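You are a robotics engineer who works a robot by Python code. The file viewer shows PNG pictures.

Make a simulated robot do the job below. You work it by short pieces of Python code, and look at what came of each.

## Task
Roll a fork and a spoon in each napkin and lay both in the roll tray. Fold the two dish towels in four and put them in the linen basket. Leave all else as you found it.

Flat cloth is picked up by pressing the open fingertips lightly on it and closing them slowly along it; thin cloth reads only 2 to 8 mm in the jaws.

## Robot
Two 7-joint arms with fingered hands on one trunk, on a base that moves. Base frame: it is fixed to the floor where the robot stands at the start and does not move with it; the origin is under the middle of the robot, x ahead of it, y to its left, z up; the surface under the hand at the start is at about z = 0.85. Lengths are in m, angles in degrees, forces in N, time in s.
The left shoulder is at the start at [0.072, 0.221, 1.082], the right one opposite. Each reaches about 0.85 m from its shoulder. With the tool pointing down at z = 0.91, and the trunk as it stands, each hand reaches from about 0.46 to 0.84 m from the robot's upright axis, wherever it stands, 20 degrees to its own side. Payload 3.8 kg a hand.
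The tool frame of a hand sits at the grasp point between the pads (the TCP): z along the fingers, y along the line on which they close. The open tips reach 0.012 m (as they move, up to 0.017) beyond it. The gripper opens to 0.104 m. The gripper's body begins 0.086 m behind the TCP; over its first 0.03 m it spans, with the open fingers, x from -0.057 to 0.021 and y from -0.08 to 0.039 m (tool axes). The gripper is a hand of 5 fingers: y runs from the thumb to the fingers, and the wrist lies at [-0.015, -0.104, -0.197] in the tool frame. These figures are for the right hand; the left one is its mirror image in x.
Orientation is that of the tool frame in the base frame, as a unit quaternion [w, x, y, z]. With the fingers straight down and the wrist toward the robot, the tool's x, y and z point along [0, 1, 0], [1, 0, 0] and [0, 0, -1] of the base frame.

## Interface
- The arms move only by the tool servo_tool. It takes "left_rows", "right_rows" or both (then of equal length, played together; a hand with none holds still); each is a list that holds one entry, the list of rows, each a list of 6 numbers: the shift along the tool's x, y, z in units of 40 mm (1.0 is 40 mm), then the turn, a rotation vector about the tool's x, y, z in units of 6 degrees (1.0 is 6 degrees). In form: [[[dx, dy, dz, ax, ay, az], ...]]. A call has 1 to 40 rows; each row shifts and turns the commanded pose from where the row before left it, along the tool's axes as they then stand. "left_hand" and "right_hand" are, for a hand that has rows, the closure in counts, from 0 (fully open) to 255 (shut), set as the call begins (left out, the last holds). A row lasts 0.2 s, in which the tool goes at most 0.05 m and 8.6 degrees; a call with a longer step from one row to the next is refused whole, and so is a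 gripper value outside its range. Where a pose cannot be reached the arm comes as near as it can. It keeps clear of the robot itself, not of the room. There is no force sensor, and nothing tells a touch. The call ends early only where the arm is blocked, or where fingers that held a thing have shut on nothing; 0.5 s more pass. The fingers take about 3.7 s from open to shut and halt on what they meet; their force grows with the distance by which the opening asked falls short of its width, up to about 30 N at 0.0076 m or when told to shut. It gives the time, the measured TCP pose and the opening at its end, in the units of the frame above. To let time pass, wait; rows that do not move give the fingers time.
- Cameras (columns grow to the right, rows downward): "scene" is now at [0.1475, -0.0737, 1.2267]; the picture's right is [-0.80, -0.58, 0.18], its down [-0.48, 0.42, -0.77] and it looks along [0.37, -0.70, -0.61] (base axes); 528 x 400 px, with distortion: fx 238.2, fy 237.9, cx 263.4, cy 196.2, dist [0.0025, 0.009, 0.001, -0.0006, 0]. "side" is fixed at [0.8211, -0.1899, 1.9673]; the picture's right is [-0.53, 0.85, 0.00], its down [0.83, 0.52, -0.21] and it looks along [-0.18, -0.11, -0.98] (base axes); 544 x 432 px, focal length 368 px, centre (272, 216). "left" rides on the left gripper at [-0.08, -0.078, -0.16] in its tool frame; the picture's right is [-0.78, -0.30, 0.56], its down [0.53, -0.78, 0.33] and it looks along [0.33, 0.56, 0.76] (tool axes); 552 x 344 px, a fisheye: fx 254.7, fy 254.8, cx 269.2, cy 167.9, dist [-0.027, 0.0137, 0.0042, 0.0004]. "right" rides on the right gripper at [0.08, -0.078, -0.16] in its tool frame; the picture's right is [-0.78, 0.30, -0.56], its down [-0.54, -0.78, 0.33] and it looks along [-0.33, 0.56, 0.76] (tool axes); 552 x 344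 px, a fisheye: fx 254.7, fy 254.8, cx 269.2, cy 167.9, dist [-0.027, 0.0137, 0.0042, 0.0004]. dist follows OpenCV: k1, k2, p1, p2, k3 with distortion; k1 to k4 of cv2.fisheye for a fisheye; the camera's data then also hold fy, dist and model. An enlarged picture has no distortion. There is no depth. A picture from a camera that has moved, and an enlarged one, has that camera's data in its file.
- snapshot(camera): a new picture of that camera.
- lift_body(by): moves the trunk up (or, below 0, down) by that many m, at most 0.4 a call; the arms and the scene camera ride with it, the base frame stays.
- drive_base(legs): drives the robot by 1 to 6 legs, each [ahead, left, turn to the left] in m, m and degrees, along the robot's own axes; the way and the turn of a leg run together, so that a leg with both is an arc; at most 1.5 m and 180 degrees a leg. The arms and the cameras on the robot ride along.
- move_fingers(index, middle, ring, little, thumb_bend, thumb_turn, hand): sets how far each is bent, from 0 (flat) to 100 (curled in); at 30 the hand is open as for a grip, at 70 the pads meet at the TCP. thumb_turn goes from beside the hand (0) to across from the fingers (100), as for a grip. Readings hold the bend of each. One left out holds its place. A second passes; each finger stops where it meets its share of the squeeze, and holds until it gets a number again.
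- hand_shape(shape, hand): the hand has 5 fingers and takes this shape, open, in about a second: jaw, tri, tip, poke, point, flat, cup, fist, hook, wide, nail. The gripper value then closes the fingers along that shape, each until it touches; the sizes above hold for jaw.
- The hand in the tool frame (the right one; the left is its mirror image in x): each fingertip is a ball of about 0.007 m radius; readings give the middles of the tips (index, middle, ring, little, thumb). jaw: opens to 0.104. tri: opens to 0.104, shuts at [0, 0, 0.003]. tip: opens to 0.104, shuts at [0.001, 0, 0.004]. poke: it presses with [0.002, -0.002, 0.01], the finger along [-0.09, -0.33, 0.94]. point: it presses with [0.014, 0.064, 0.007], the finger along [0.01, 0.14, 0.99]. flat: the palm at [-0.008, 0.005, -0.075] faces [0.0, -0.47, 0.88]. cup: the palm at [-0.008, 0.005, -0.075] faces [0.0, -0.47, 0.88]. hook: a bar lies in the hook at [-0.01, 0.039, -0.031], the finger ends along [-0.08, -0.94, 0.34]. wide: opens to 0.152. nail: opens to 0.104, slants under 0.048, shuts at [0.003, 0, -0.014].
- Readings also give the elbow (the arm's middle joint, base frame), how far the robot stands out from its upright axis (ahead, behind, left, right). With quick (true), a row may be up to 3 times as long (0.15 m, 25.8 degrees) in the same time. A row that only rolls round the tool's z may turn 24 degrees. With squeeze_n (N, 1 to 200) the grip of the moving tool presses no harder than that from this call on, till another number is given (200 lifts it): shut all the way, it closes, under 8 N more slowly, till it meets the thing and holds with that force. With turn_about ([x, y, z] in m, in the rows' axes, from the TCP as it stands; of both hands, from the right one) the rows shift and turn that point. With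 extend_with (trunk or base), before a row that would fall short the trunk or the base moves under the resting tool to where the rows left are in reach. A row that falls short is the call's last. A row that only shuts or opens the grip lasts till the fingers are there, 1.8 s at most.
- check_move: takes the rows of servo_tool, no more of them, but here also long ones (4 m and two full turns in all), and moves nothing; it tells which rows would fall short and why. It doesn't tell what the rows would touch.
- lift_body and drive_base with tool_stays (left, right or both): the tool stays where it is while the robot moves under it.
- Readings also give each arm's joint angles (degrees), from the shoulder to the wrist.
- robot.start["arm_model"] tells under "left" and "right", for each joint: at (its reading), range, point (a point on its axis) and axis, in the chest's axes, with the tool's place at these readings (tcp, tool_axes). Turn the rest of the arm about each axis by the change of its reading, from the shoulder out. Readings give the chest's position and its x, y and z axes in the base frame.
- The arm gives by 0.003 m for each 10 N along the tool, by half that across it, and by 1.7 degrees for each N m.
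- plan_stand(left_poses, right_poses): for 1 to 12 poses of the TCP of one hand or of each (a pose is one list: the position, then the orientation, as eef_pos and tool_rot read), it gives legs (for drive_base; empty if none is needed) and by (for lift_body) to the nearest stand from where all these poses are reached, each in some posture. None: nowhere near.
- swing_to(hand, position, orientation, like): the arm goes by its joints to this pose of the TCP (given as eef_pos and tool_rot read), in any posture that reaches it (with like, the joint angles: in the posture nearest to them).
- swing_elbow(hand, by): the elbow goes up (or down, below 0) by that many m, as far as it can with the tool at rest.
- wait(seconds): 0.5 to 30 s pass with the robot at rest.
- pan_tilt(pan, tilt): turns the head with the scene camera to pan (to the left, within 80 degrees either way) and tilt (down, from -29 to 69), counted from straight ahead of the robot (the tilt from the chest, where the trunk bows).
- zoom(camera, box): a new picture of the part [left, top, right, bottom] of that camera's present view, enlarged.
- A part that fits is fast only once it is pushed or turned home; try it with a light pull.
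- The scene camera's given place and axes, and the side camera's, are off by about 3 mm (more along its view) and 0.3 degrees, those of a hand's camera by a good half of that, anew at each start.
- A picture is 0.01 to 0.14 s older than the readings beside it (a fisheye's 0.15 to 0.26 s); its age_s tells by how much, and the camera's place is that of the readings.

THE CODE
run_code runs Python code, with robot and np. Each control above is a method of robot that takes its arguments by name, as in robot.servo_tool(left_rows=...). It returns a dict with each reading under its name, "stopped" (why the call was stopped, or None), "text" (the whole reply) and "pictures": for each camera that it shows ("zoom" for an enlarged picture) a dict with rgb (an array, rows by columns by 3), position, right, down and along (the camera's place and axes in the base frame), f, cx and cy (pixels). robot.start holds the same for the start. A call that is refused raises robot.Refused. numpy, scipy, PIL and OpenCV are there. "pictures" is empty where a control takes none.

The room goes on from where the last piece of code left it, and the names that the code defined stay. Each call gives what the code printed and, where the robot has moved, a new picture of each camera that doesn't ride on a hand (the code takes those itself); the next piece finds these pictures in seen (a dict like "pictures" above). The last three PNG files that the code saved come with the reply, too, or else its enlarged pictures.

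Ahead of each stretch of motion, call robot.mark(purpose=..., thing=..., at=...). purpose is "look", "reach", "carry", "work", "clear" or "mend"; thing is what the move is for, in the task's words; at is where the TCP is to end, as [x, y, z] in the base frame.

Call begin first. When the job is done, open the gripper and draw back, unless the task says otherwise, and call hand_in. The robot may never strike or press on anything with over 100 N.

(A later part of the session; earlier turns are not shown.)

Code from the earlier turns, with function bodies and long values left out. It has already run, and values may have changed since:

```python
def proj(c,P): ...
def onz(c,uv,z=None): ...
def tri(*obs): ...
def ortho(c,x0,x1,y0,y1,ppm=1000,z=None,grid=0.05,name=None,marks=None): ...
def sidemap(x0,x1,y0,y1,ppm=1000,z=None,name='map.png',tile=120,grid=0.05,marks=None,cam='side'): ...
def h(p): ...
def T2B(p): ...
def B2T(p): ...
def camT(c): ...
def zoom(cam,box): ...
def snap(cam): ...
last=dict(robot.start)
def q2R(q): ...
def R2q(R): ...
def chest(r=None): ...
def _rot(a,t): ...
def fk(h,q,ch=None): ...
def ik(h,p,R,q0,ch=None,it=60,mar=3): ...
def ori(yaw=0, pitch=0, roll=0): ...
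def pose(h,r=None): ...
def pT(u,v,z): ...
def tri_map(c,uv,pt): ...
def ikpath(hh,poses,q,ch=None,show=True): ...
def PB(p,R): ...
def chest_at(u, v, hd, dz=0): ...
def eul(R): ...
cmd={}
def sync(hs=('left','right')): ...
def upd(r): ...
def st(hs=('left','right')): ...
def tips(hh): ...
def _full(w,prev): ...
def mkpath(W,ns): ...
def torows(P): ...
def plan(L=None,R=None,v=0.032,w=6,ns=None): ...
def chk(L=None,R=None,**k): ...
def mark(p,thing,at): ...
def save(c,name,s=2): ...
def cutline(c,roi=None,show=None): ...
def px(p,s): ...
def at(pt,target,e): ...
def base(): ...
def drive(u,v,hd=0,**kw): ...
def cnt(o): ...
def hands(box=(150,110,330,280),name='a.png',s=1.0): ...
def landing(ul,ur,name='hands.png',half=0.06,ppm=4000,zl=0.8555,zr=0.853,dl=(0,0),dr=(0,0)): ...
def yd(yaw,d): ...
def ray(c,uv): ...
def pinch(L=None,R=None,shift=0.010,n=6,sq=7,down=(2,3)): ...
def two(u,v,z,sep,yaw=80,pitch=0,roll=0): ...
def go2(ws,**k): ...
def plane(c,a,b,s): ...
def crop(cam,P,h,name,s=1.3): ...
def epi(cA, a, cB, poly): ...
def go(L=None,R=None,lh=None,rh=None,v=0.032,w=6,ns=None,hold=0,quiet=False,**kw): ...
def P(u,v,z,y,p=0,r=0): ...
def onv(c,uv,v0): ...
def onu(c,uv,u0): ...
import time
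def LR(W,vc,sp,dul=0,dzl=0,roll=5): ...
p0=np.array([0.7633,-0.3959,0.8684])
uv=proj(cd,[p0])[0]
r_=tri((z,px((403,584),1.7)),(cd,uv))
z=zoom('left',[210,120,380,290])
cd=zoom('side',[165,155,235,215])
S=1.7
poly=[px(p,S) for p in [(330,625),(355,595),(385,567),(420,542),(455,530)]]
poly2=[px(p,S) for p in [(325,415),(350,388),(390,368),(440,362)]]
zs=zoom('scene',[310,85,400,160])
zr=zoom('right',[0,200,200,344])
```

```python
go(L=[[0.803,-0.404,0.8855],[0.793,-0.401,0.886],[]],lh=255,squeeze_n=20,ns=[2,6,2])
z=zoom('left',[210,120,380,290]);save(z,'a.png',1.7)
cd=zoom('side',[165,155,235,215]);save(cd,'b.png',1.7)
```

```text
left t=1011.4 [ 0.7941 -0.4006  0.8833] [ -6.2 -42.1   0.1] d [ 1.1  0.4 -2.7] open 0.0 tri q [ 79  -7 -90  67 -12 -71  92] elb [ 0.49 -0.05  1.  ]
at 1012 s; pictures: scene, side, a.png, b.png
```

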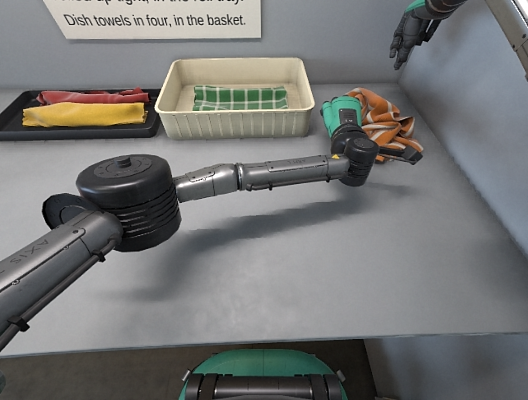

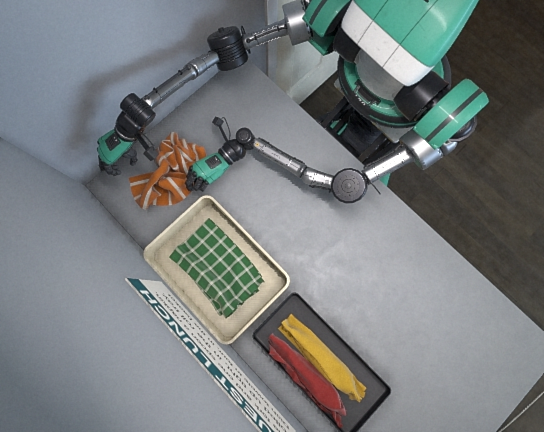

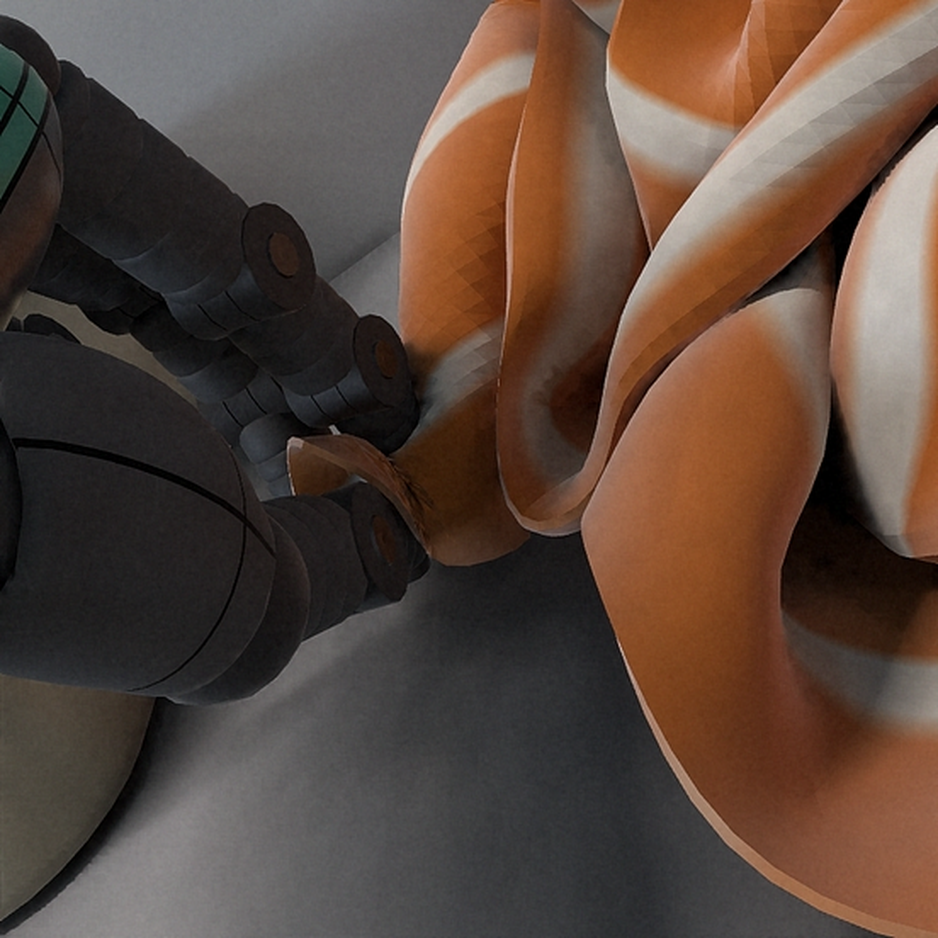

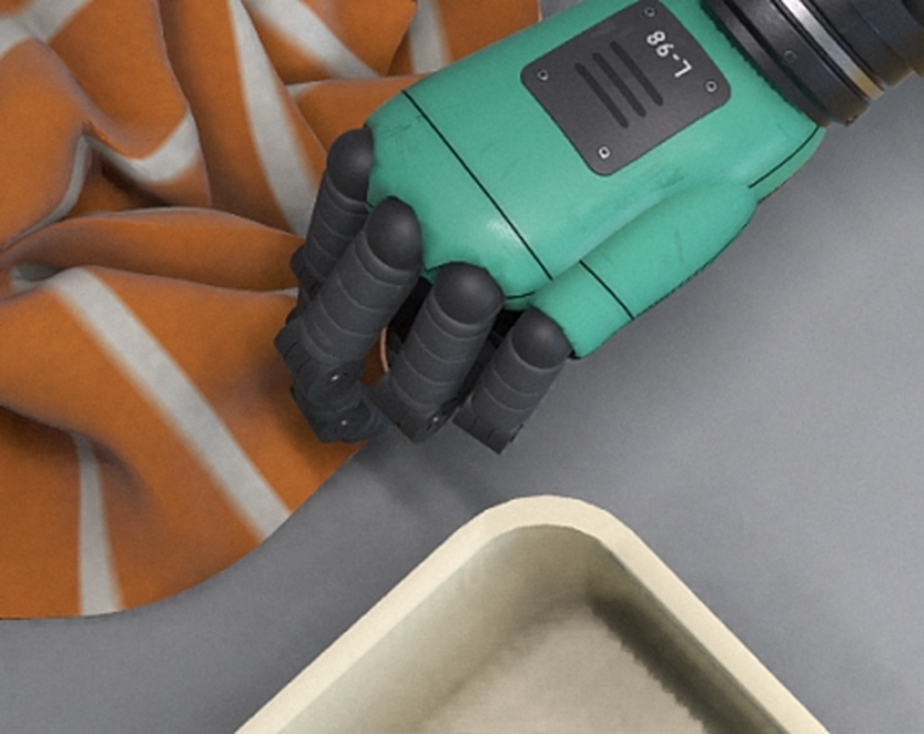

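```python
mark('reach','orange dish towel',(0.897,-0.535,0.862))
go(L=[[0.772,-0.39,0.905]],R=[[0.903,-0.537,0.915,-15,0.7,0]],ns=[4])
landing(None,1,'a.png',half=0.06,ppm=7000,zr=0.853)
z=zoom('right',[130,120,330,320]);save(z,'b.png',1.7)
zl=zoom('left',[210,120,380,290]);save(zl,'c.png',1.4)
```

```text
left t=1013.4 [ 0.7728 -0.3893  0.9032] [ -6.2 -42.2   0.3] d [ 0.8  0.7 -1.8] open 0.0 tri q [ 80  -3 -89  77 -10 -76  90] elb [ 0.5  -0.03  1.01]
right t=1013.4 [ 0.9026 -0.537   0.9119] [-15.    0.7   0.2] d [-0.4 -0.  -3.1] open 0.0321 tri q [ 85  24 -44  42  38 -69  21] elb [ 0.48 -0.53  1.05]
at 1013 s; pictures: scene, side, a.png, b.png, c.png
```

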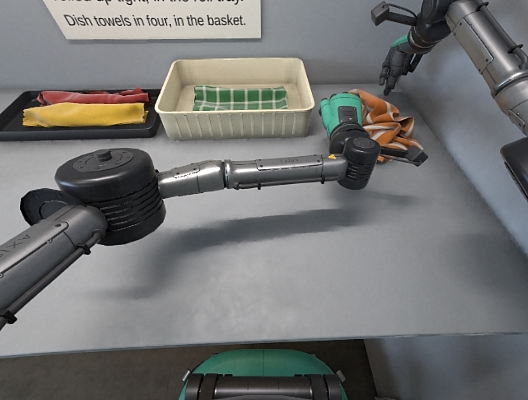

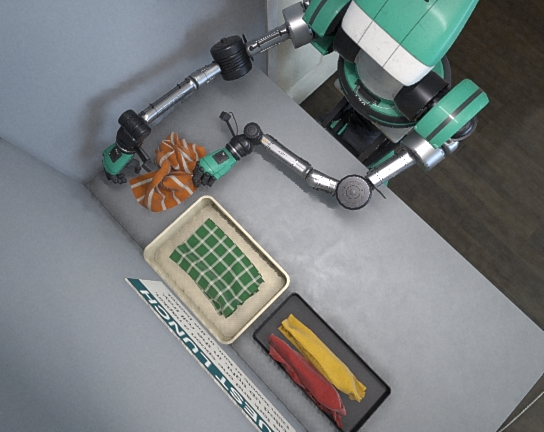

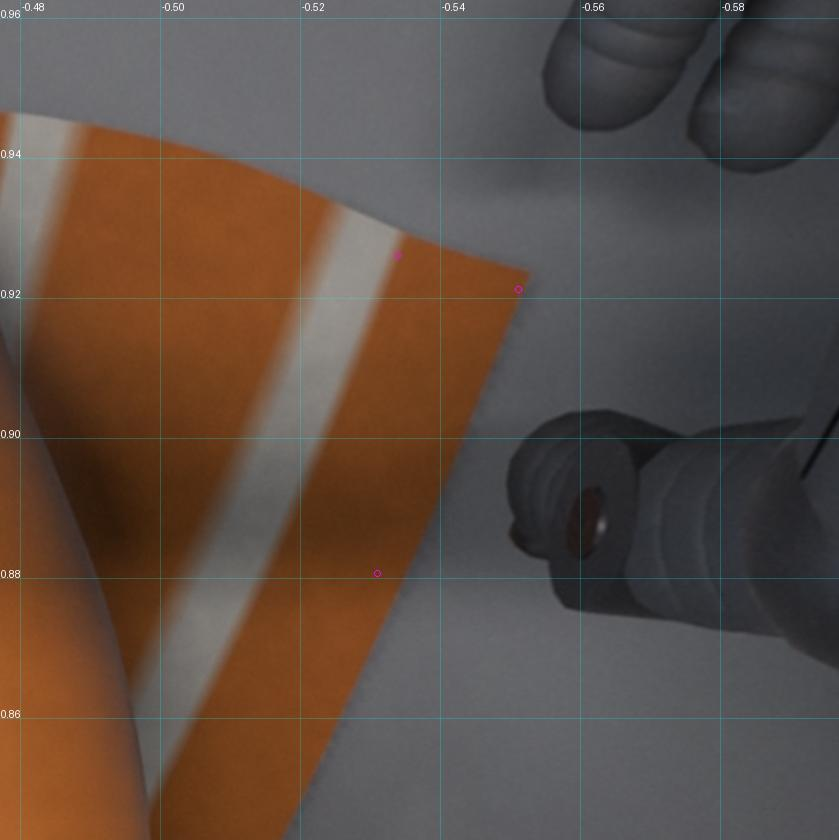

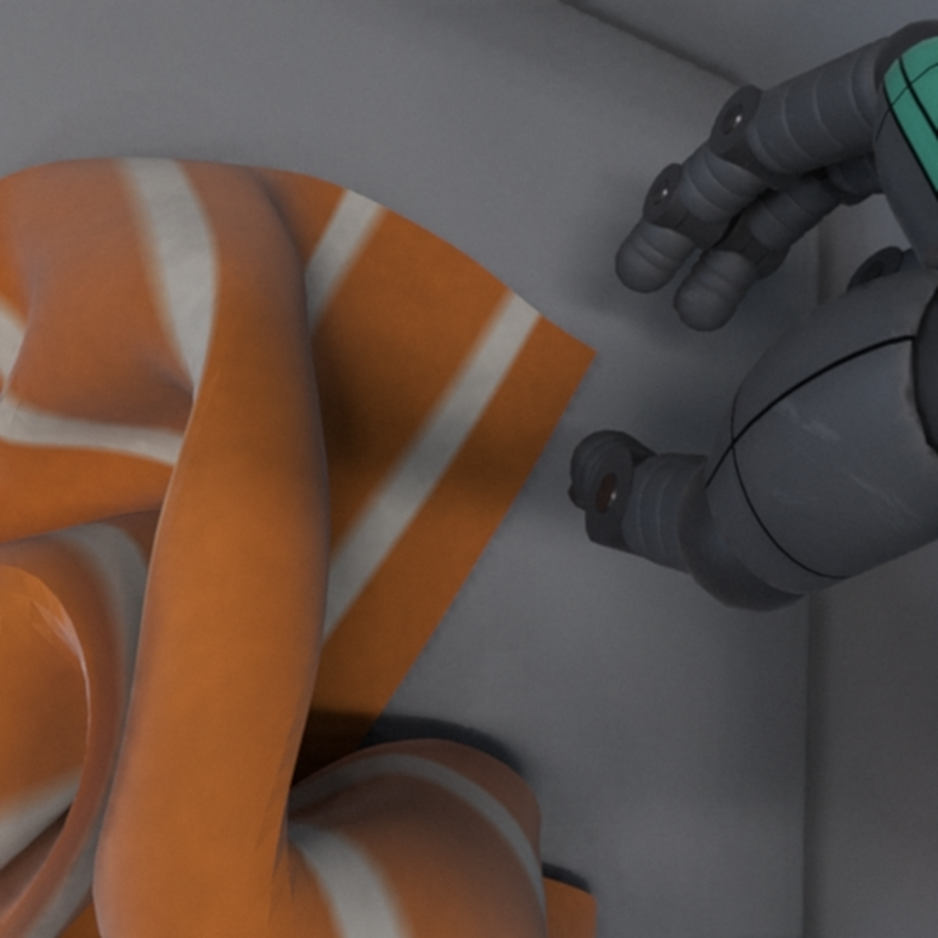

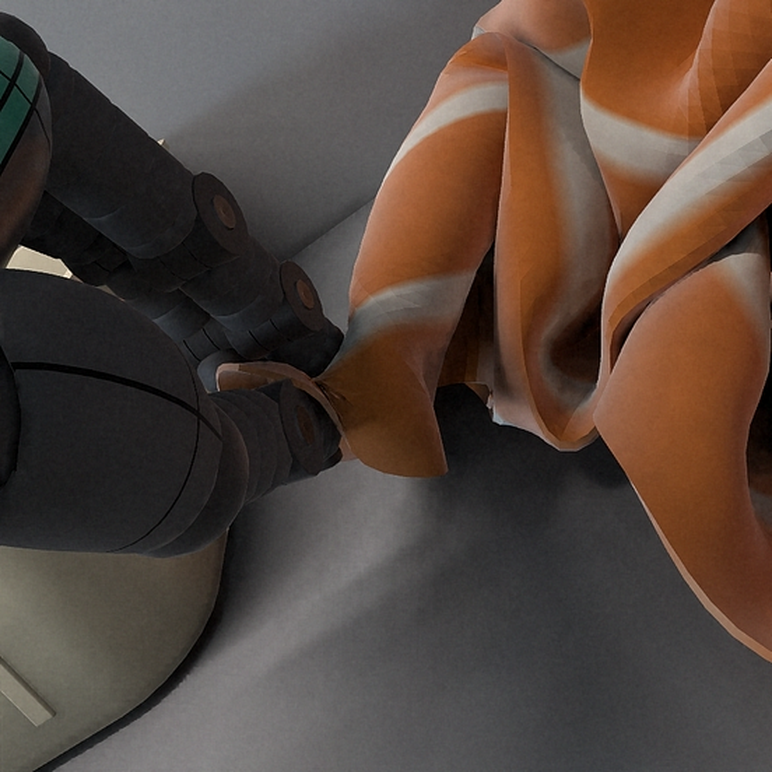

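```python
go(R=[[0.901,-0.524,0.885,-20,0.7,0],[0.900,-0.5225,0.870]],rh=cnt(0.035),ns=[2,2])
go(R=[[0.900,-0.5225,0.8635]],ns=[2])
z=zoom('right',[190,130,330,270]);save(z,'b.png',1.7)
```

```text
right t=1014.8 [ 0.9004 -0.5222  0.867 ] [-20.    0.7   0.2] d [ 0.4  0.3 -3. ] open 0.0353 tri q [ 81  23 -46  44  34 -67  30] elb [ 0.47 -0.52  1.03]
right t=1015.7 [ 0.9011 -0.522   0.8638] [-19.9   0.4   0.2] d [1.1 0.5 0.3] open 0.0355 tri q [ 80  23 -46  44  33 -66  30] elb [ 0.47 -0.52  1.03]
at 1016 s; pictures: scene, side, b.png
```

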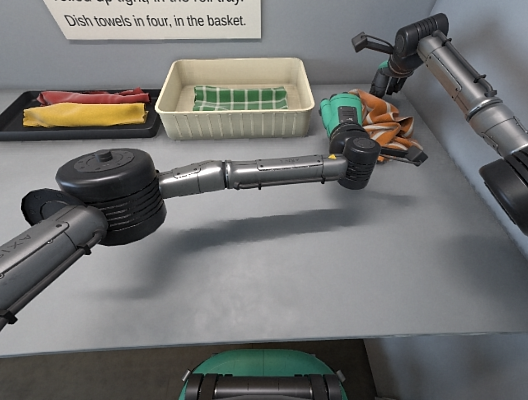

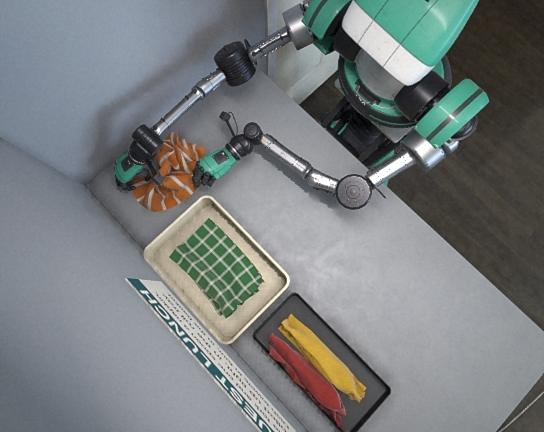

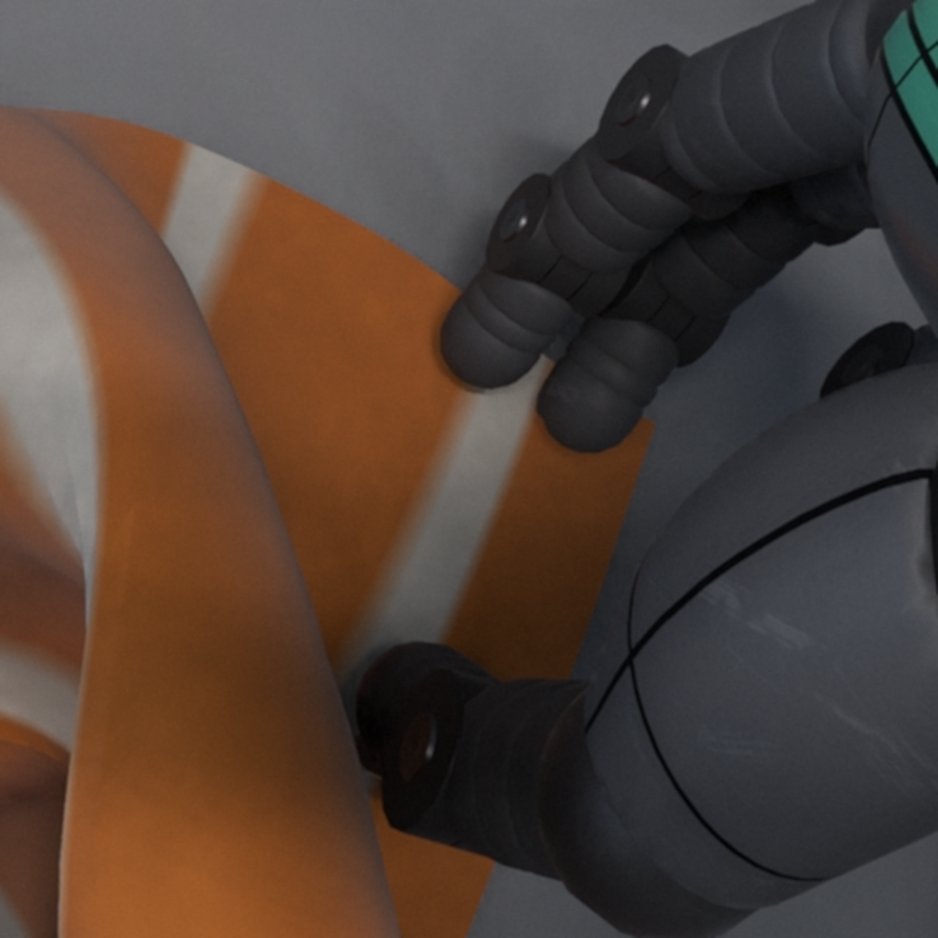

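```python
c_=cmd['right'];go(R=[[*(c_[:2]+yd(-20,-0.011)),0.8627,-20,1.0,0],[]],rh=255,squeeze_n=7,ns=[6,2])
z=zoom('right',[190,130,330,270]);save(z,'b.png',1.7)
```

```text
right t=1017.8 [ 0.8911 -0.5178  0.8642] [-19.8   0.9   0.1] d [1.4 0.9 1.5] open 0.0 tri q [ 80  26 -48  49  36 -68  32] elb [ 0.47 -0.53  1.03]
at 1018 s; pictures: scene, side, b.png
```

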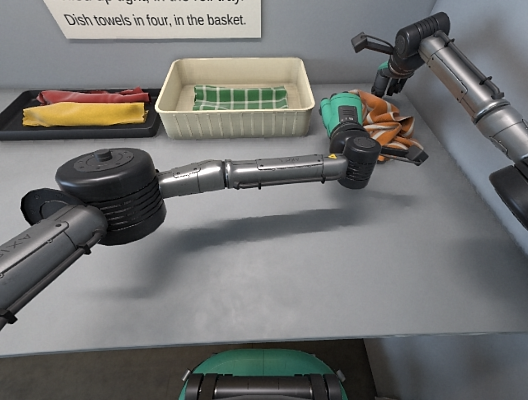

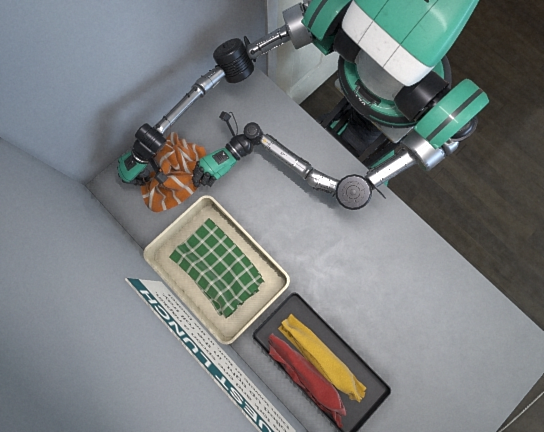

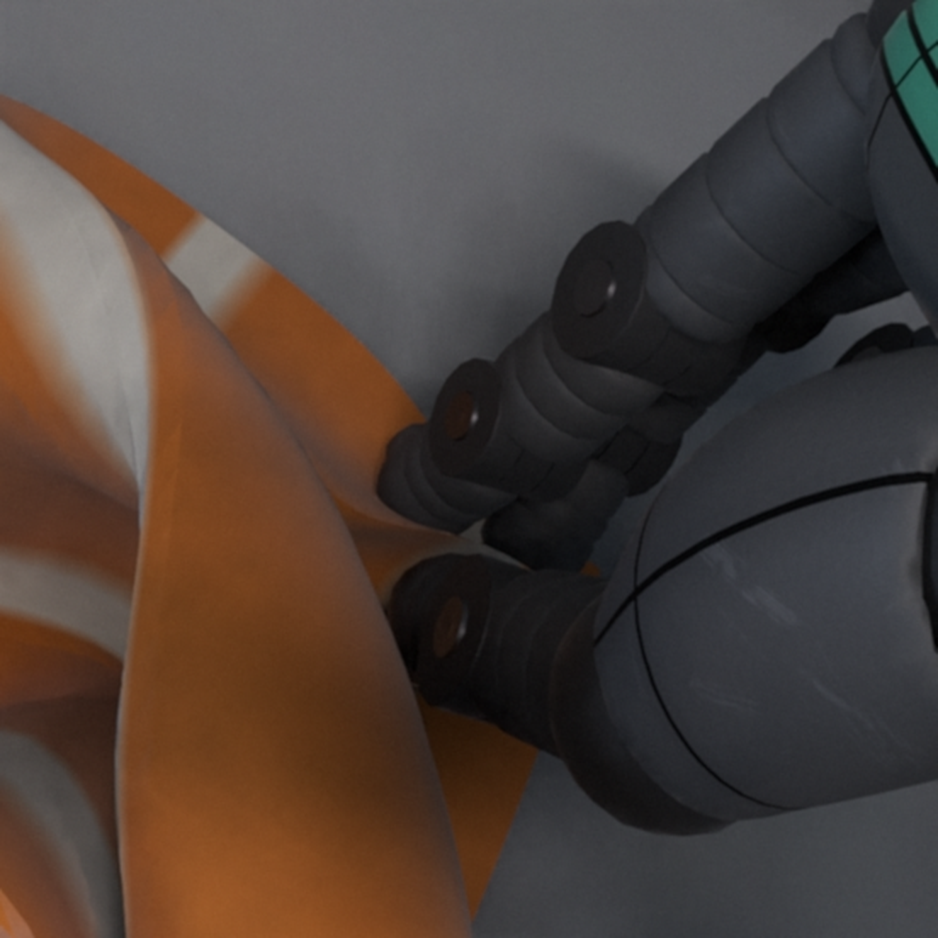

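```python
mark('work','orange dish towel',(0.885,-0.505,1.04))
go(L=[[0.77,-0.388,0.92],[0.745,-0.345,1.03,-35,-40,0]],R=[[0.892,-0.519,0.885],[0.893,-0.508,1.04,-15,-8,0]],lh=255,rh=255,squeeze_n=22,ns=[2,6])
zs=zoom('scene',[290,20,470,180]);save(zs,'a.png',2)
hands((130,110,370,330),'b.png')
```

```text
left t=1020.0 [ 0.7452 -0.3449  1.0282] [-35.  -40.1   0.2] d [ 0.2  0.1 -1.8] open 0.0 tri q [ 92  24 -80 104  18 -51  68] elb [0.51 0.1  1.07]
right t=1020.0 [ 0.894  -0.5077  1.0368] [-15.1  -8.    0. ] d [ 1.   0.3 -3.2] open 0.0 tri q [ 90  28 -44  59  36 -78  28] elb [ 0.47 -0.55  1.08]
at 1020 s; pictures: scene, side, a.png, b.png
```

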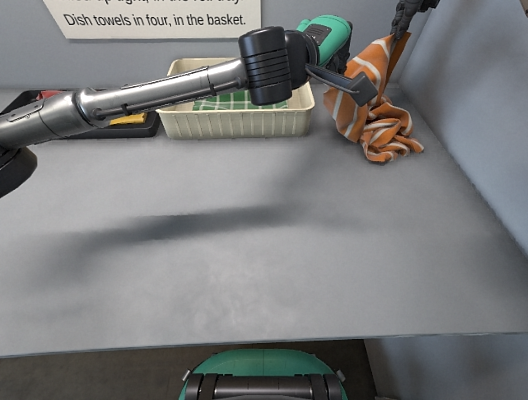

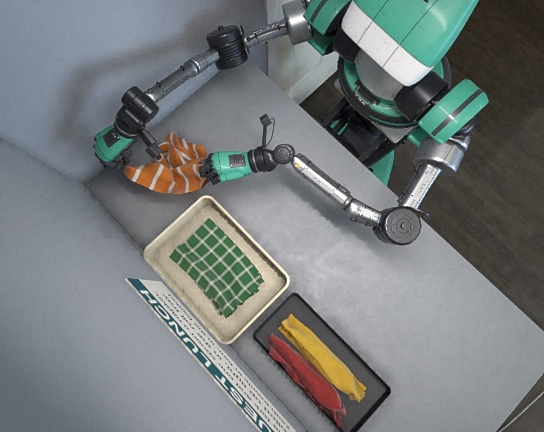

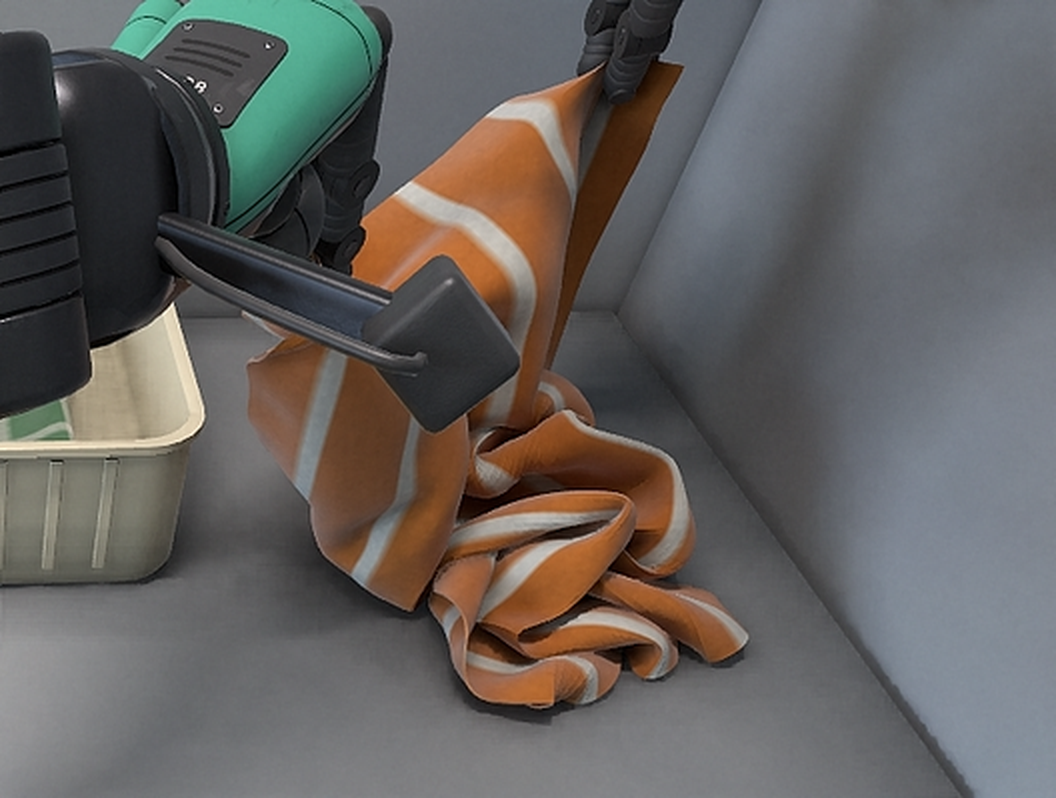

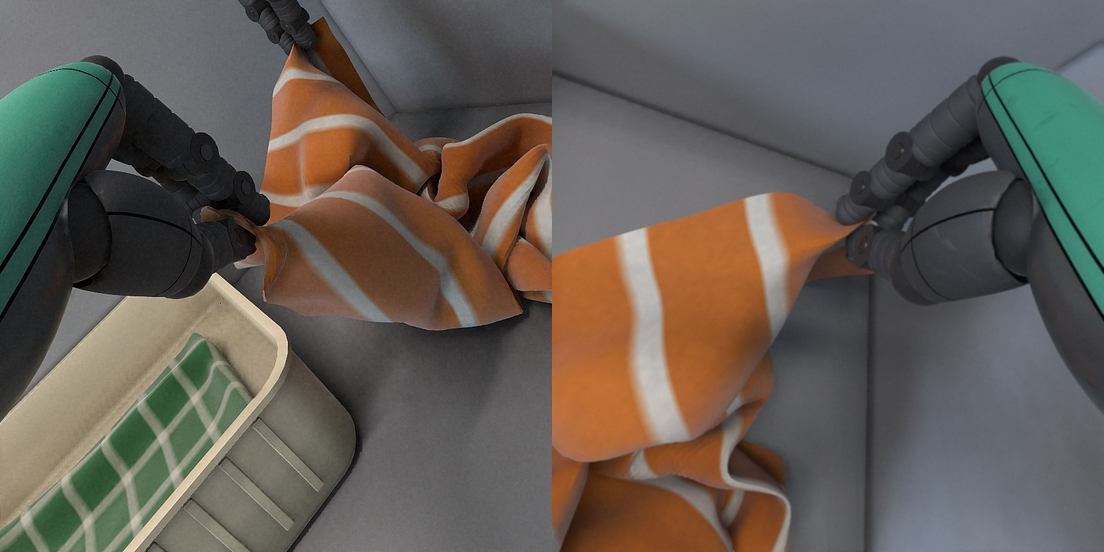

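```python
mark('carry','orange dish towel',(0.70,-0.16,1.16))
upd(robot.lift_body(by=0.12));sync();st()
b=base();print(b)
r=upd(robot.drive_base(legs=[[-0.16,0.02,0.0],[-0.012,0.325,2.2]]));sync();print(base(),r['stopped']);st()
cs=snap('scene');save(cs,'a.png',2)
cd=zoom('side',[180,100,400,280]);save(cd,'b.png',1.8)
```

```text
left t=1022.3 [ 0.747  -0.3457  1.1461] [-34.9 -40.2  -0. ] d [0. 0. 0.] open 0.0 tri q [ 59  10 -51  95  14 -52  35] elb [0.44 0.04 1.08]
right t=1022.3 [ 0.8944 -0.5088  1.1538] [-15.2  -8.    0. ] d [0. 0. 0.] open 0.0 tri q [ 84  14 -25  40  18 -73  17] elb [ 0.46 -0.49  1.22]
[ 0.15221902 -0.19708914 -2.2       ]
[-0.01434361  0.15427592 -0.2       ] None
left t=1026.2 [0.5866 0.0243 1.1481] [-32.6 -39.9  -0.1] d [0. 0. 0.] open 0.0 tri q [ 59  10 -51  95  14 -52  35] elb [0.27 0.4  1.09]
right t=1026.2 [ 0.7411 -0.1329  1.1572] [-13.  -8.   0.] d [0. 0. 0.] open 0.0 tri q [ 84  14 -25  39  18 -73  16] elb [ 0.3  -0.13  1.22]
at 1027 s; pictures: scene, side, a.png, b.png
```

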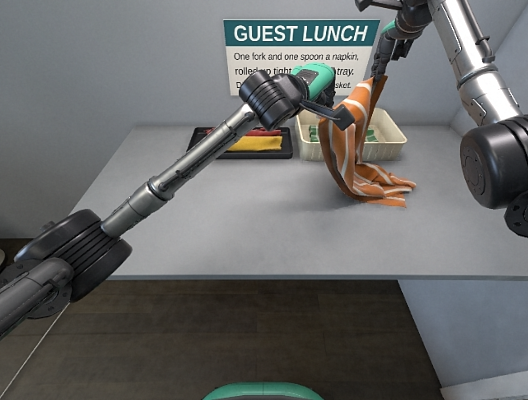

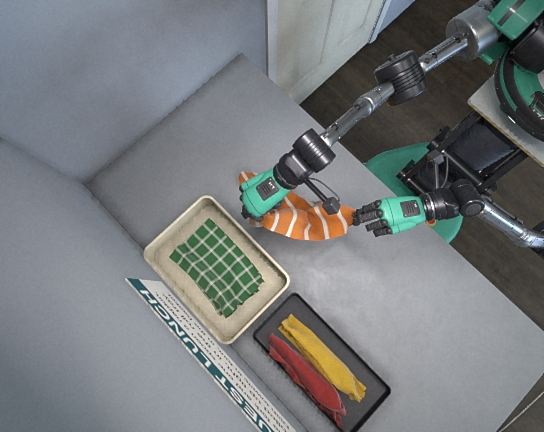

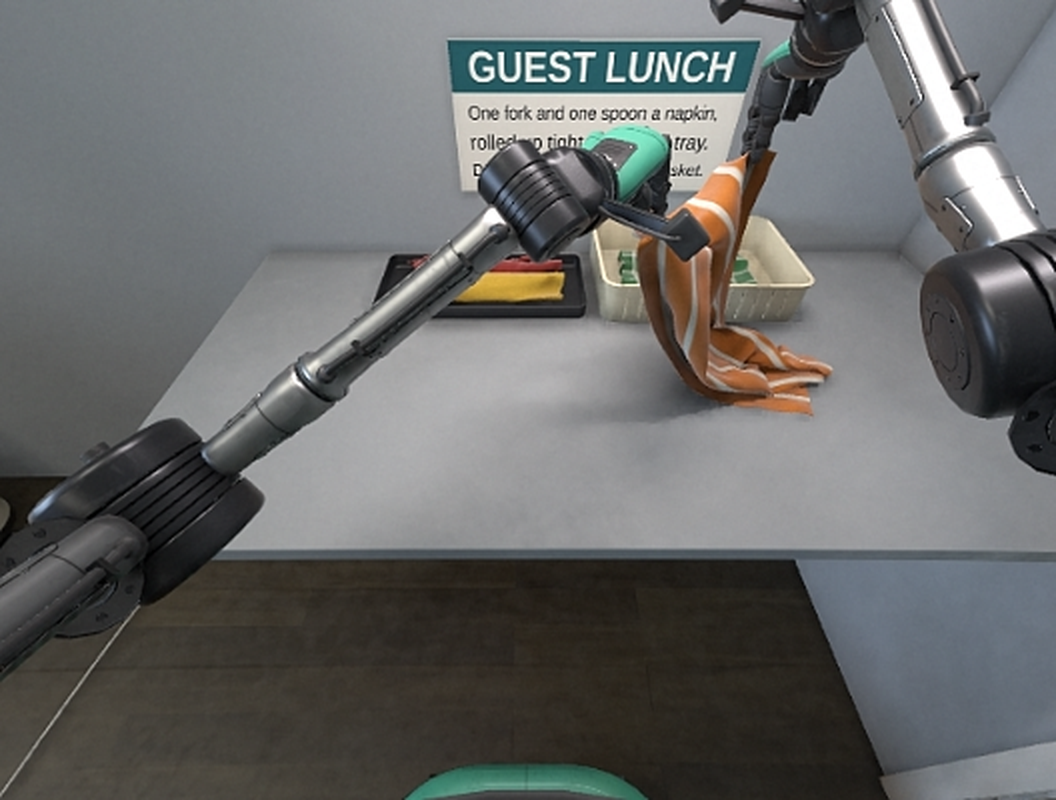

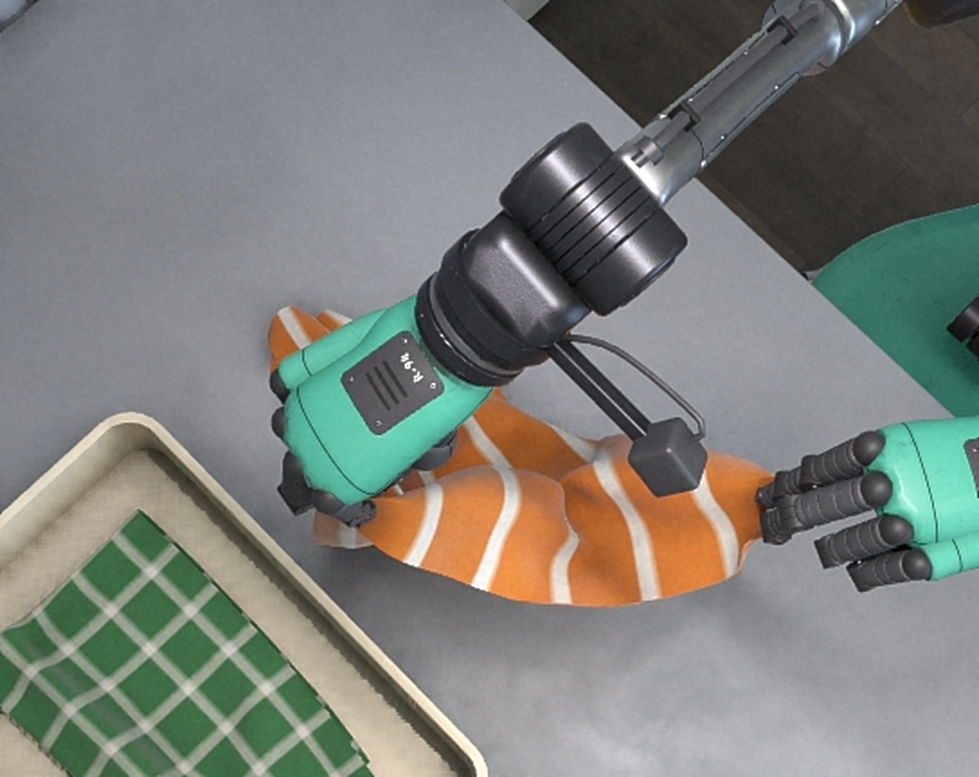

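```python
qL=np.array(last['left_joint angles']);qR=np.array(last['right_joint angles'])
Lw=[[0.585,0.14,1.28,-48,-40,0],[0.58,0.235,1.39,-62,-42,0]];Rw=[[0.66,-0.10,1.285,-6,-20,0],[0.58,-0.025,1.39,0,-32,0]]
ikpath('left',[P(*w) for w in Lw],qL);ikpath('right',[P(*w) for w in Rw],qR)
mark('work','orange dish towel',(0.58,-0.025,1.39))
go(L=Lw,R=Rw,v=0.028,hold=3)
time.sleep(1)
cs=snap('scene');save(cs,'a.png',2)
cd=zoom('side',[300,130,544,370]);save(cd,'b.png',1.8)
hands((130,110,370,330),'c.png')
```

```text
[0.585 0.14  1.28 ] err 0.0000 worst 0.0000 [ 73.  27. -40.  95.  65. -53.   4.] elbow [0.28 0.49 1.16]
[0.58  0.235 1.39 ] err 0.0000 worst 0.0000 [ 85.  28. -28.  74.  95. -69. -24.] elbow [0.28 0.5  1.22]
[ 0.66  -0.1    1.285] err 0.0000 worst 0.0000 [ 78.  22. -21.  79.  22. -89.  18.] elbow [ 0.29 -0.17  1.19]
[ 0.58  -0.025  1.39 ] err 0.0000 worst 0.0000 [ 82.  20. -21.  97.  22. -98.  22.] elbow [ 0.3  -0.16  1.21]
left t=1029.9 [0.5802 0.2335 1.3906] [-62.1 -41.7   0. ] d [ 0.2 -1.5  0.6] open 0.0 tri q [ 85  27 -27  73  94 -71 -24] elb [0.29 0.49 1.22]
right t=1029.9 [ 0.5804 -0.0259  1.3891] [ -0.1 -31.8   0.2] d [ 0.4 -0.9 -0.9] open 0.0 tri q [ 82  19 -20  97  21 -99  22] elb [ 0.3  -0.15  1.21]
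at 1033 s; pictures: scene, side, a.png, b.png, c.png
```

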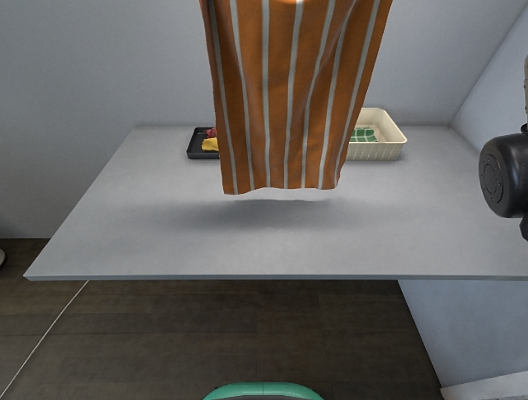

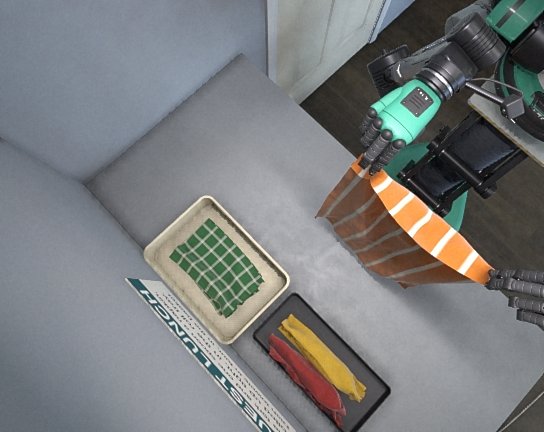

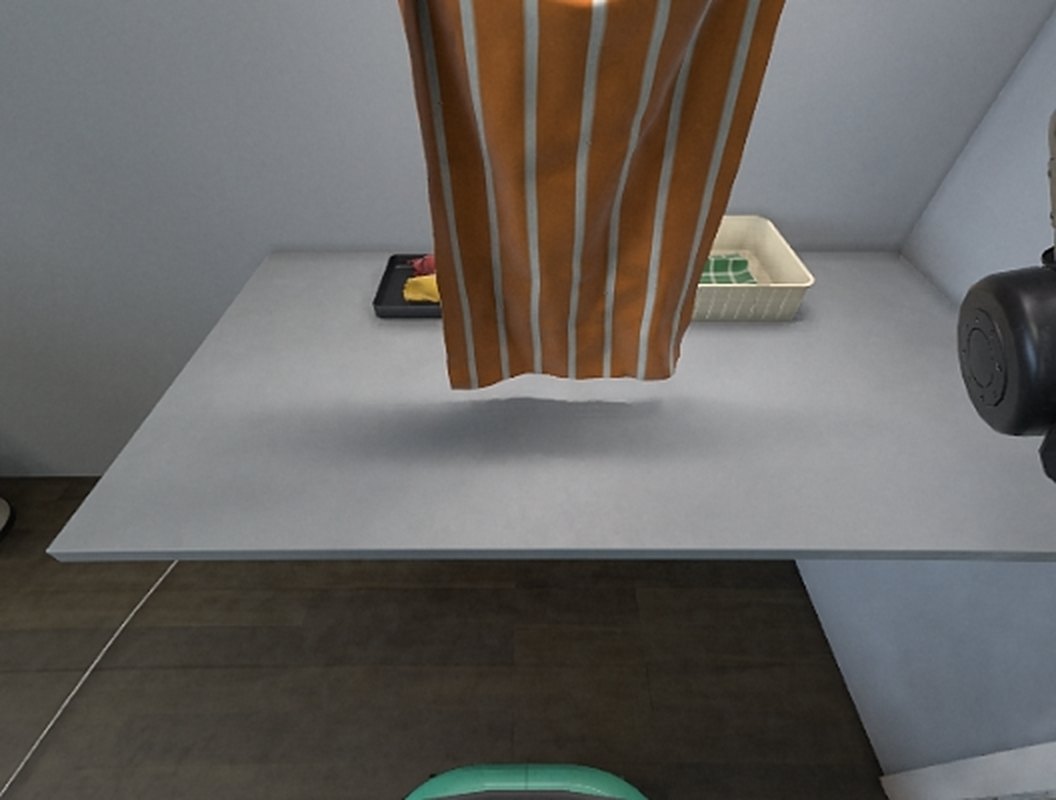

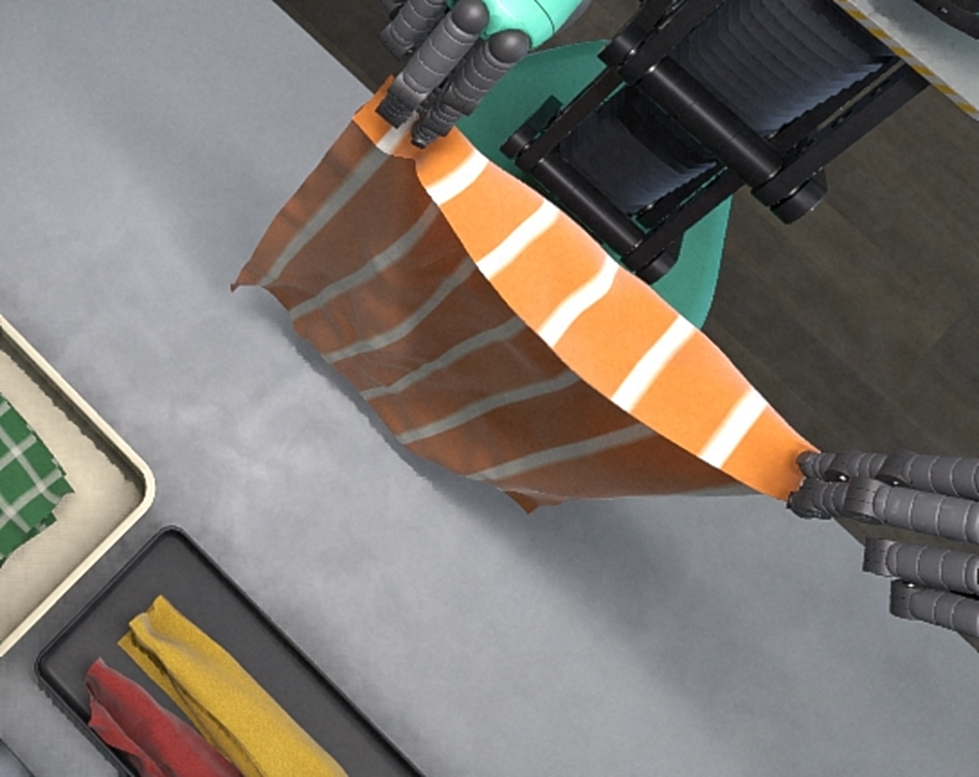

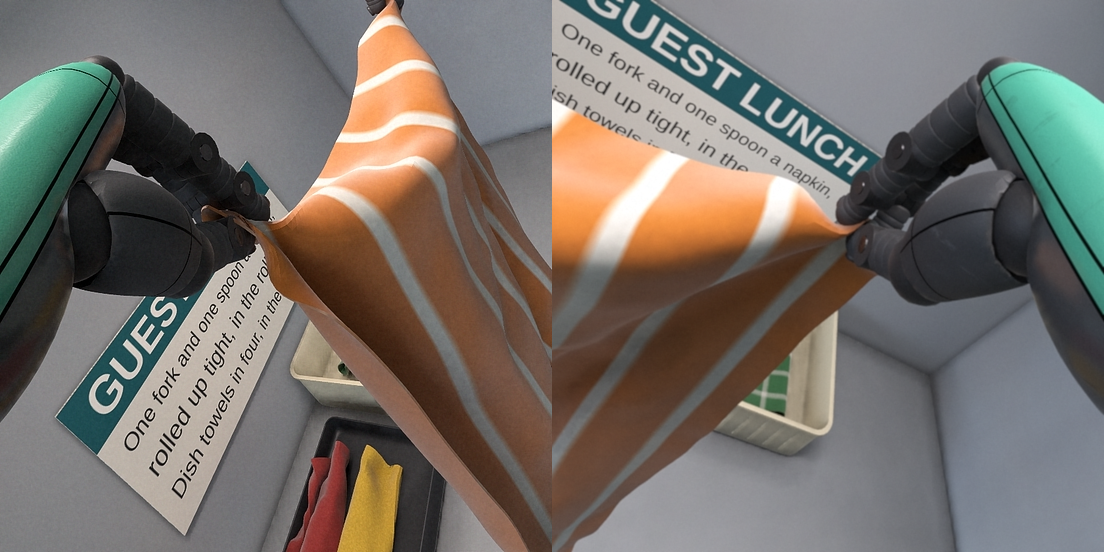

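```python
print(tri((cs,px((451,388),2)),(cd,px((530,512),1.8))),tri((cs,px((678,368),2)),(cd,px((233,290),1.8))))
print(base(),last['trunk travel left (down, up)'])
qL=np.array(last['left_joint angles']);qR=np.array(last['right_joint angles'])
W=[(0.73,1.37),(0.56,1.245),(0.42,1.12),(0.41,1.05),(0.55,1.04),(0.66,0.93),(0.69,0.882)]
yl=[-50,-65,-75,-75,-70,-60,-60];pr=[-30,-22,-12,-8,-5,0,3]
print('L');ikpath('left',[P(u,0.24,z,y,-40) for (u,z),y in zip(W,yl)],qL)
print('R');ikpath('right',[P(u-0.02,-0.03,z,0,p) for (u,z),p in zip(W,pr)],qR)
for bu,bv,hd in [(0.12,-0.05,15),(0.10,-0.08,25)]:
    ch=chest_at(bu,bv,hd,-0.04);print(bu,bv,hd)
    ikpath('left',[P(0.6,0.3,0.97,0,0),P(0.48,0.105,0.9,78,-1),P(0.48,0.105,0.865,78,-1),P(0.48,0.105,1.06,78,-1),P(0.55,0.12,1.08,33,-5),P(0.62,0.1,1.08,-12,-8)],np.array([66,40,-50,80,50,-60,20.]),ch)
    ikpath('right',[P(0.66,-0.05,0.97,40,0),P(0.68,0.105,0.9,100,-1),P(0.68,0.105,0.862,100,-1),P(0.68,0.105,1.06,100,-1),P(0.69,-0.02,1.08,57,-5),P(0.62,-0.1,1.08,12,-8)],np.array([60,30,-45,80,40,-60,20.]),ch)
```

```text
(array([0.56207147, 0.25548994, 0.91039302]), array([0.0005, 0.0005])) (array([ 0.60441051, -0.06447109,  0.90781096]), array([0.0019, 0.0019]))
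[-0.01437137  0.15396092 -0.2       ] [-0.308, 0.148]
L
[0.73 0.24 1.37] err 0.0059 worst 0.0059 [109.   6. -30.  11.  89. -61. -53.] elbow [0.29 0.39 1.34]
[0.56  0.24  1.245] err 0.0000 worst 0.0001 [ 61.  34. -24.  90.  97. -65. -31.] elbow [0.24 0.53 1.13]
[0.42 0.24 1.12] err 0.0000 worst 0.0000 [ 25.  45. -11. 118. 107. -60. -42.] elbow [0.12 0.58 1.05]
[0.41 0.24 1.05] err 0.0001 worst 0.0001 [ 14.  44. -11. 118. 106. -58. -53.] elbow [0.09 0.57 1.03]
[0.55 0.24 1.04] err 0.0000 worst 0.0000 [ 37.  31. -21.  87. 102. -61. -59.] elbow [0.18 0.52 1.04]
[0.66 0.24 0.93] err 0.0002 worst 0.0002 [ 50.  15. -22.  45. 102. -56. -85.] elbow [0.24 0.44 1.06]
[0.69  0.24  0.882] err 0.0191 worst 0.0191 [  66.    5.  -17.    5.  106.  -60. -109.] elbow [0.29 0.39 1.13]
R
[ 0.71 -0.03  1.37] err 0.0000 worst 0.0000 [ 91.  12. -24.  61.  19. -76.  15.] elbow [ 0.31 -0.12  1.25]
[ 0.54  -0.03   1.245] err 0.0000 worst 0.0000 [  60.   25.  -19.  115.   23. -103.   27.] elbow [ 0.26 -0.18  1.11]
[ 0.4  -0.03  1.12] err 0.0134 worst 0.0134 [  37.   37.  -16.  141.   32. -111.   40.] elbow [ 0.17 -0.24  1.05]
[ 0.39 -0.03  1.05] err 0.0172 worst 0.0174 [ 35.  56. -30. 141.  38. -94.  55.] elbow [ 0.13 -0.3   1.1 ]
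[ 0.53 -0.03  1.04] err 0.0000 worst 0.0022 [ 48.  43. -38. 113.  35. -87.  43.] elbow [ 0.19 -0.25  1.09]
[ 0.64 -0.03  0.93] err 0.0000 worst 0.0000 [ 55.  27. -45.  74.  32. -69.  31.] elbow [ 0.24 -0.18  1.08]
[ 0.67  -0.03   0.882] err 0.0000 worst 0.0000 [ 59.  19. -46.  54.  33. -61.  24.] elbow [ 0.26 -0.14  1.09]
0.12 -0.05 15
[0.6  0.3  0.97] err 0.0000 worst 0.0000 [ 57.  54. -50. 104.  56. -70.  27.] elbow [0.19 0.43 1.1 ]
[0.48  0.105 0.9  ] err 0.0000 worst 0.0002 [  91.   19. -104.  111.   67. -112.  155.] elbow [0.35 0.31 1.17]
[0.48  0.105 0.865] err 0.0000 worst 0.0000 [  88.   18. -107.  109.   63. -109.  156.] elbow [0.35 0.3  1.16]
[0.48  0.105 1.06 ] err 0.0000 worst 0.0001 [ 119.   19. -102.  113.   93. -112.  150.] elbow [0.33 0.31 1.31]
[0.55 0.12 1.08] err 0.0000 worst 0.0000 [ 121.   32. -104.  119.   70.  -90.  104.] elbow [0.29 0.36 1.31]
[0.62 0.1  1.08] err 0.0001 worst 0.0001 [ 115.   39. -103.  109.   71.  -54.   54.] elbow [0.27 0.39 1.28]
[ 0.66 -0.05  0.97] err 0.0000 worst 0.0000 [ 51.  45. -44. 110.  52. -77.  23.] elbow [ 0.43 -0.4   1.06]
[0.68  0.105 0.9  ] err 0.0002 worst 0.0002 [ 65.  12. -53.  56.  81. -74. -55.] elbow [ 0.47 -0.22  1.07]
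[0.68  0.105 0.862] err 0.0001 worst 0.0001 [ 63.  11. -53.  52.  80. -71. -59.] elbow [ 0.47 -0.22  1.06]
[0.68  0.105 1.06 ] err 0.0000 worst 0.0000 [ 79.  12. -49.  58.  84. -87. -45.] elbow [ 0.49 -0.22  1.14]
[ 0.69 -0.02  1.08] err 0.0000 worst 0.0000 [ 67.  40. -43.  98.  70. -78.   2.] elbow [ 0.47 -0.36  1.11]
[ 0.62 -0.1   1.08] err 0.0000 worst 0.0000 [ 61.  54. -42. 130.  46. -97.  58.] elbow [ 0.43 -0.43  1.11]
0.1 -0.08 25
[0.6  0.3  0.97] err 0.0000 worst 0.0002 [ 65.  36. -54.  86.  56. -69.  15.] elbow [0.18 0.37 1.09]
[0.48  0.105 0.9  ] err 0.0001 worst 0.0002 [  86.   12.  -99.  102.   57. -112.  141.] elbow [0.28 0.29 1.15]
[0.48  0.105 0.865] err 0.0000 worst 0.0000 [  83.   11. -102.   99.   54. -108.  142.] elbow [0.28 0.28 1.14]
[0.48  0.105 1.06 ] err 0.0000 worst 0.0001 [ 113.   13.  -98.  103.   83. -112.  138.] elbow [0.27 0.28 1.29]
[0.55 0.12 1.08] err 0.0000 worst 0.0000 [115.  23. -99. 107.  66. -85.  94.] elbow [0.24 0.32 1.29]
[0.62 0.1  1.08] err 0.0001 worst 0.0001 [107.  27. -96.  95.  75. -52.  40.] elbow [0.23 0.34 1.26]
[ 0.66 -0.05  0.97] err 0.0000 worst 0.0000 [ 46.  54. -39. 113.  52. -76.  28.] elbow [ 0.45 -0.41  1.07]
[0.68  0.105 0.9  ] err 0.0002 worst 0.0002 [ 63.  21. -49.  59.  80. -73. -52.] elbow [ 0.49 -0.24  1.07]
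[0.68  0.105 0.862] err 0.0001 worst 0.0001 [ 61.  19. -49.  56.  80. -70. -56.] elbow [ 0.48 -0.23  1.06]
[0.68  0.105 1.06 ] err 0.0000 worst 0.0000 [ 77.  21. -46.  62.  83. -86. -42.] elbow [ 0.51 -0.23  1.14]
[ 0.69 -0.02  1.08] err 0.0000 worst 0.0000 [ 64.  49. -39. 101.  70. -78.   6.] elbow [ 0.48 -0.38  1.11]
[ 0.62 -0.1   1.08] err 0.0000 worst 0.0000 [ 57.  63. -38. 132.  47. -97.  63.] elbow [ 0.45 -0.44  1.13]
at 1033 s; pictures: none, as the robot has not moved
```

```python
vl,vr=0.24,-0.03
def OW(W,vl=0.24,vr=-0.03): return dict(L=[[u,vl,z,y,-40,0] for u,z,y,p in W],R=[[u,vr,z,0,p,0] for u,z,y,p in W])
mark('work','orange dish towel',(0.43,-0.03,1.06))
go(**OW([(0.715,1.372,-50,-32)]),ns=[7],hold=3,quiet=True)
go(**OW([(0.695,1.335,-52,-30),(0.63,1.29,-58,-27),(0.54,1.235,-65,-20),(0.455,1.155,-72,-10),(0.43,1.115,-74,-5)]),v=0.027)
upd(robot.lift_body(by=-0.055));sync();st()
sidemap(0.36,0.80,-0.15,0.36,2000,0.857,'a.png')
cs=snap('scene');save(cs,'b.png',2)
```

```text
left t=1039.1 [0.4309 0.2383 1.1151] [-74.2 -40.2   0.3] d [ 0.9 -1.7  0.1] open 0.0 tri q [ 26  46 -14 117 107 -58 -44] elb [0.13 0.58 1.05]
right t=1039.1 [ 0.4299 -0.0309  1.1141] [-0.4 -5.1  0.2] d [-0.1 -0.9 -0.9] open 0.0 tri q [  45   45  -24  134   42 -106   47] elb [ 0.18 -0.27  1.09]
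left t=1040.5 [0.4301 0.2389 1.0606] [-74.1 -39.7   0.2] d [0. 0. 0.] open 0.0 tri q [ 25  40  -7 120 101 -64 -40] elb [0.13 0.56 0.97]
right t=1040.5 [ 0.4299 -0.0311  1.061 ] [ 0.1 -5.1  0.2] d [0. 0. 0.] open 0.0 tri q [  45   41  -20  136   40 -110   44] elb [ 0.19 -0.25  1.02]
at 1041 s; pictures: scene, side, a.png, b.png
```

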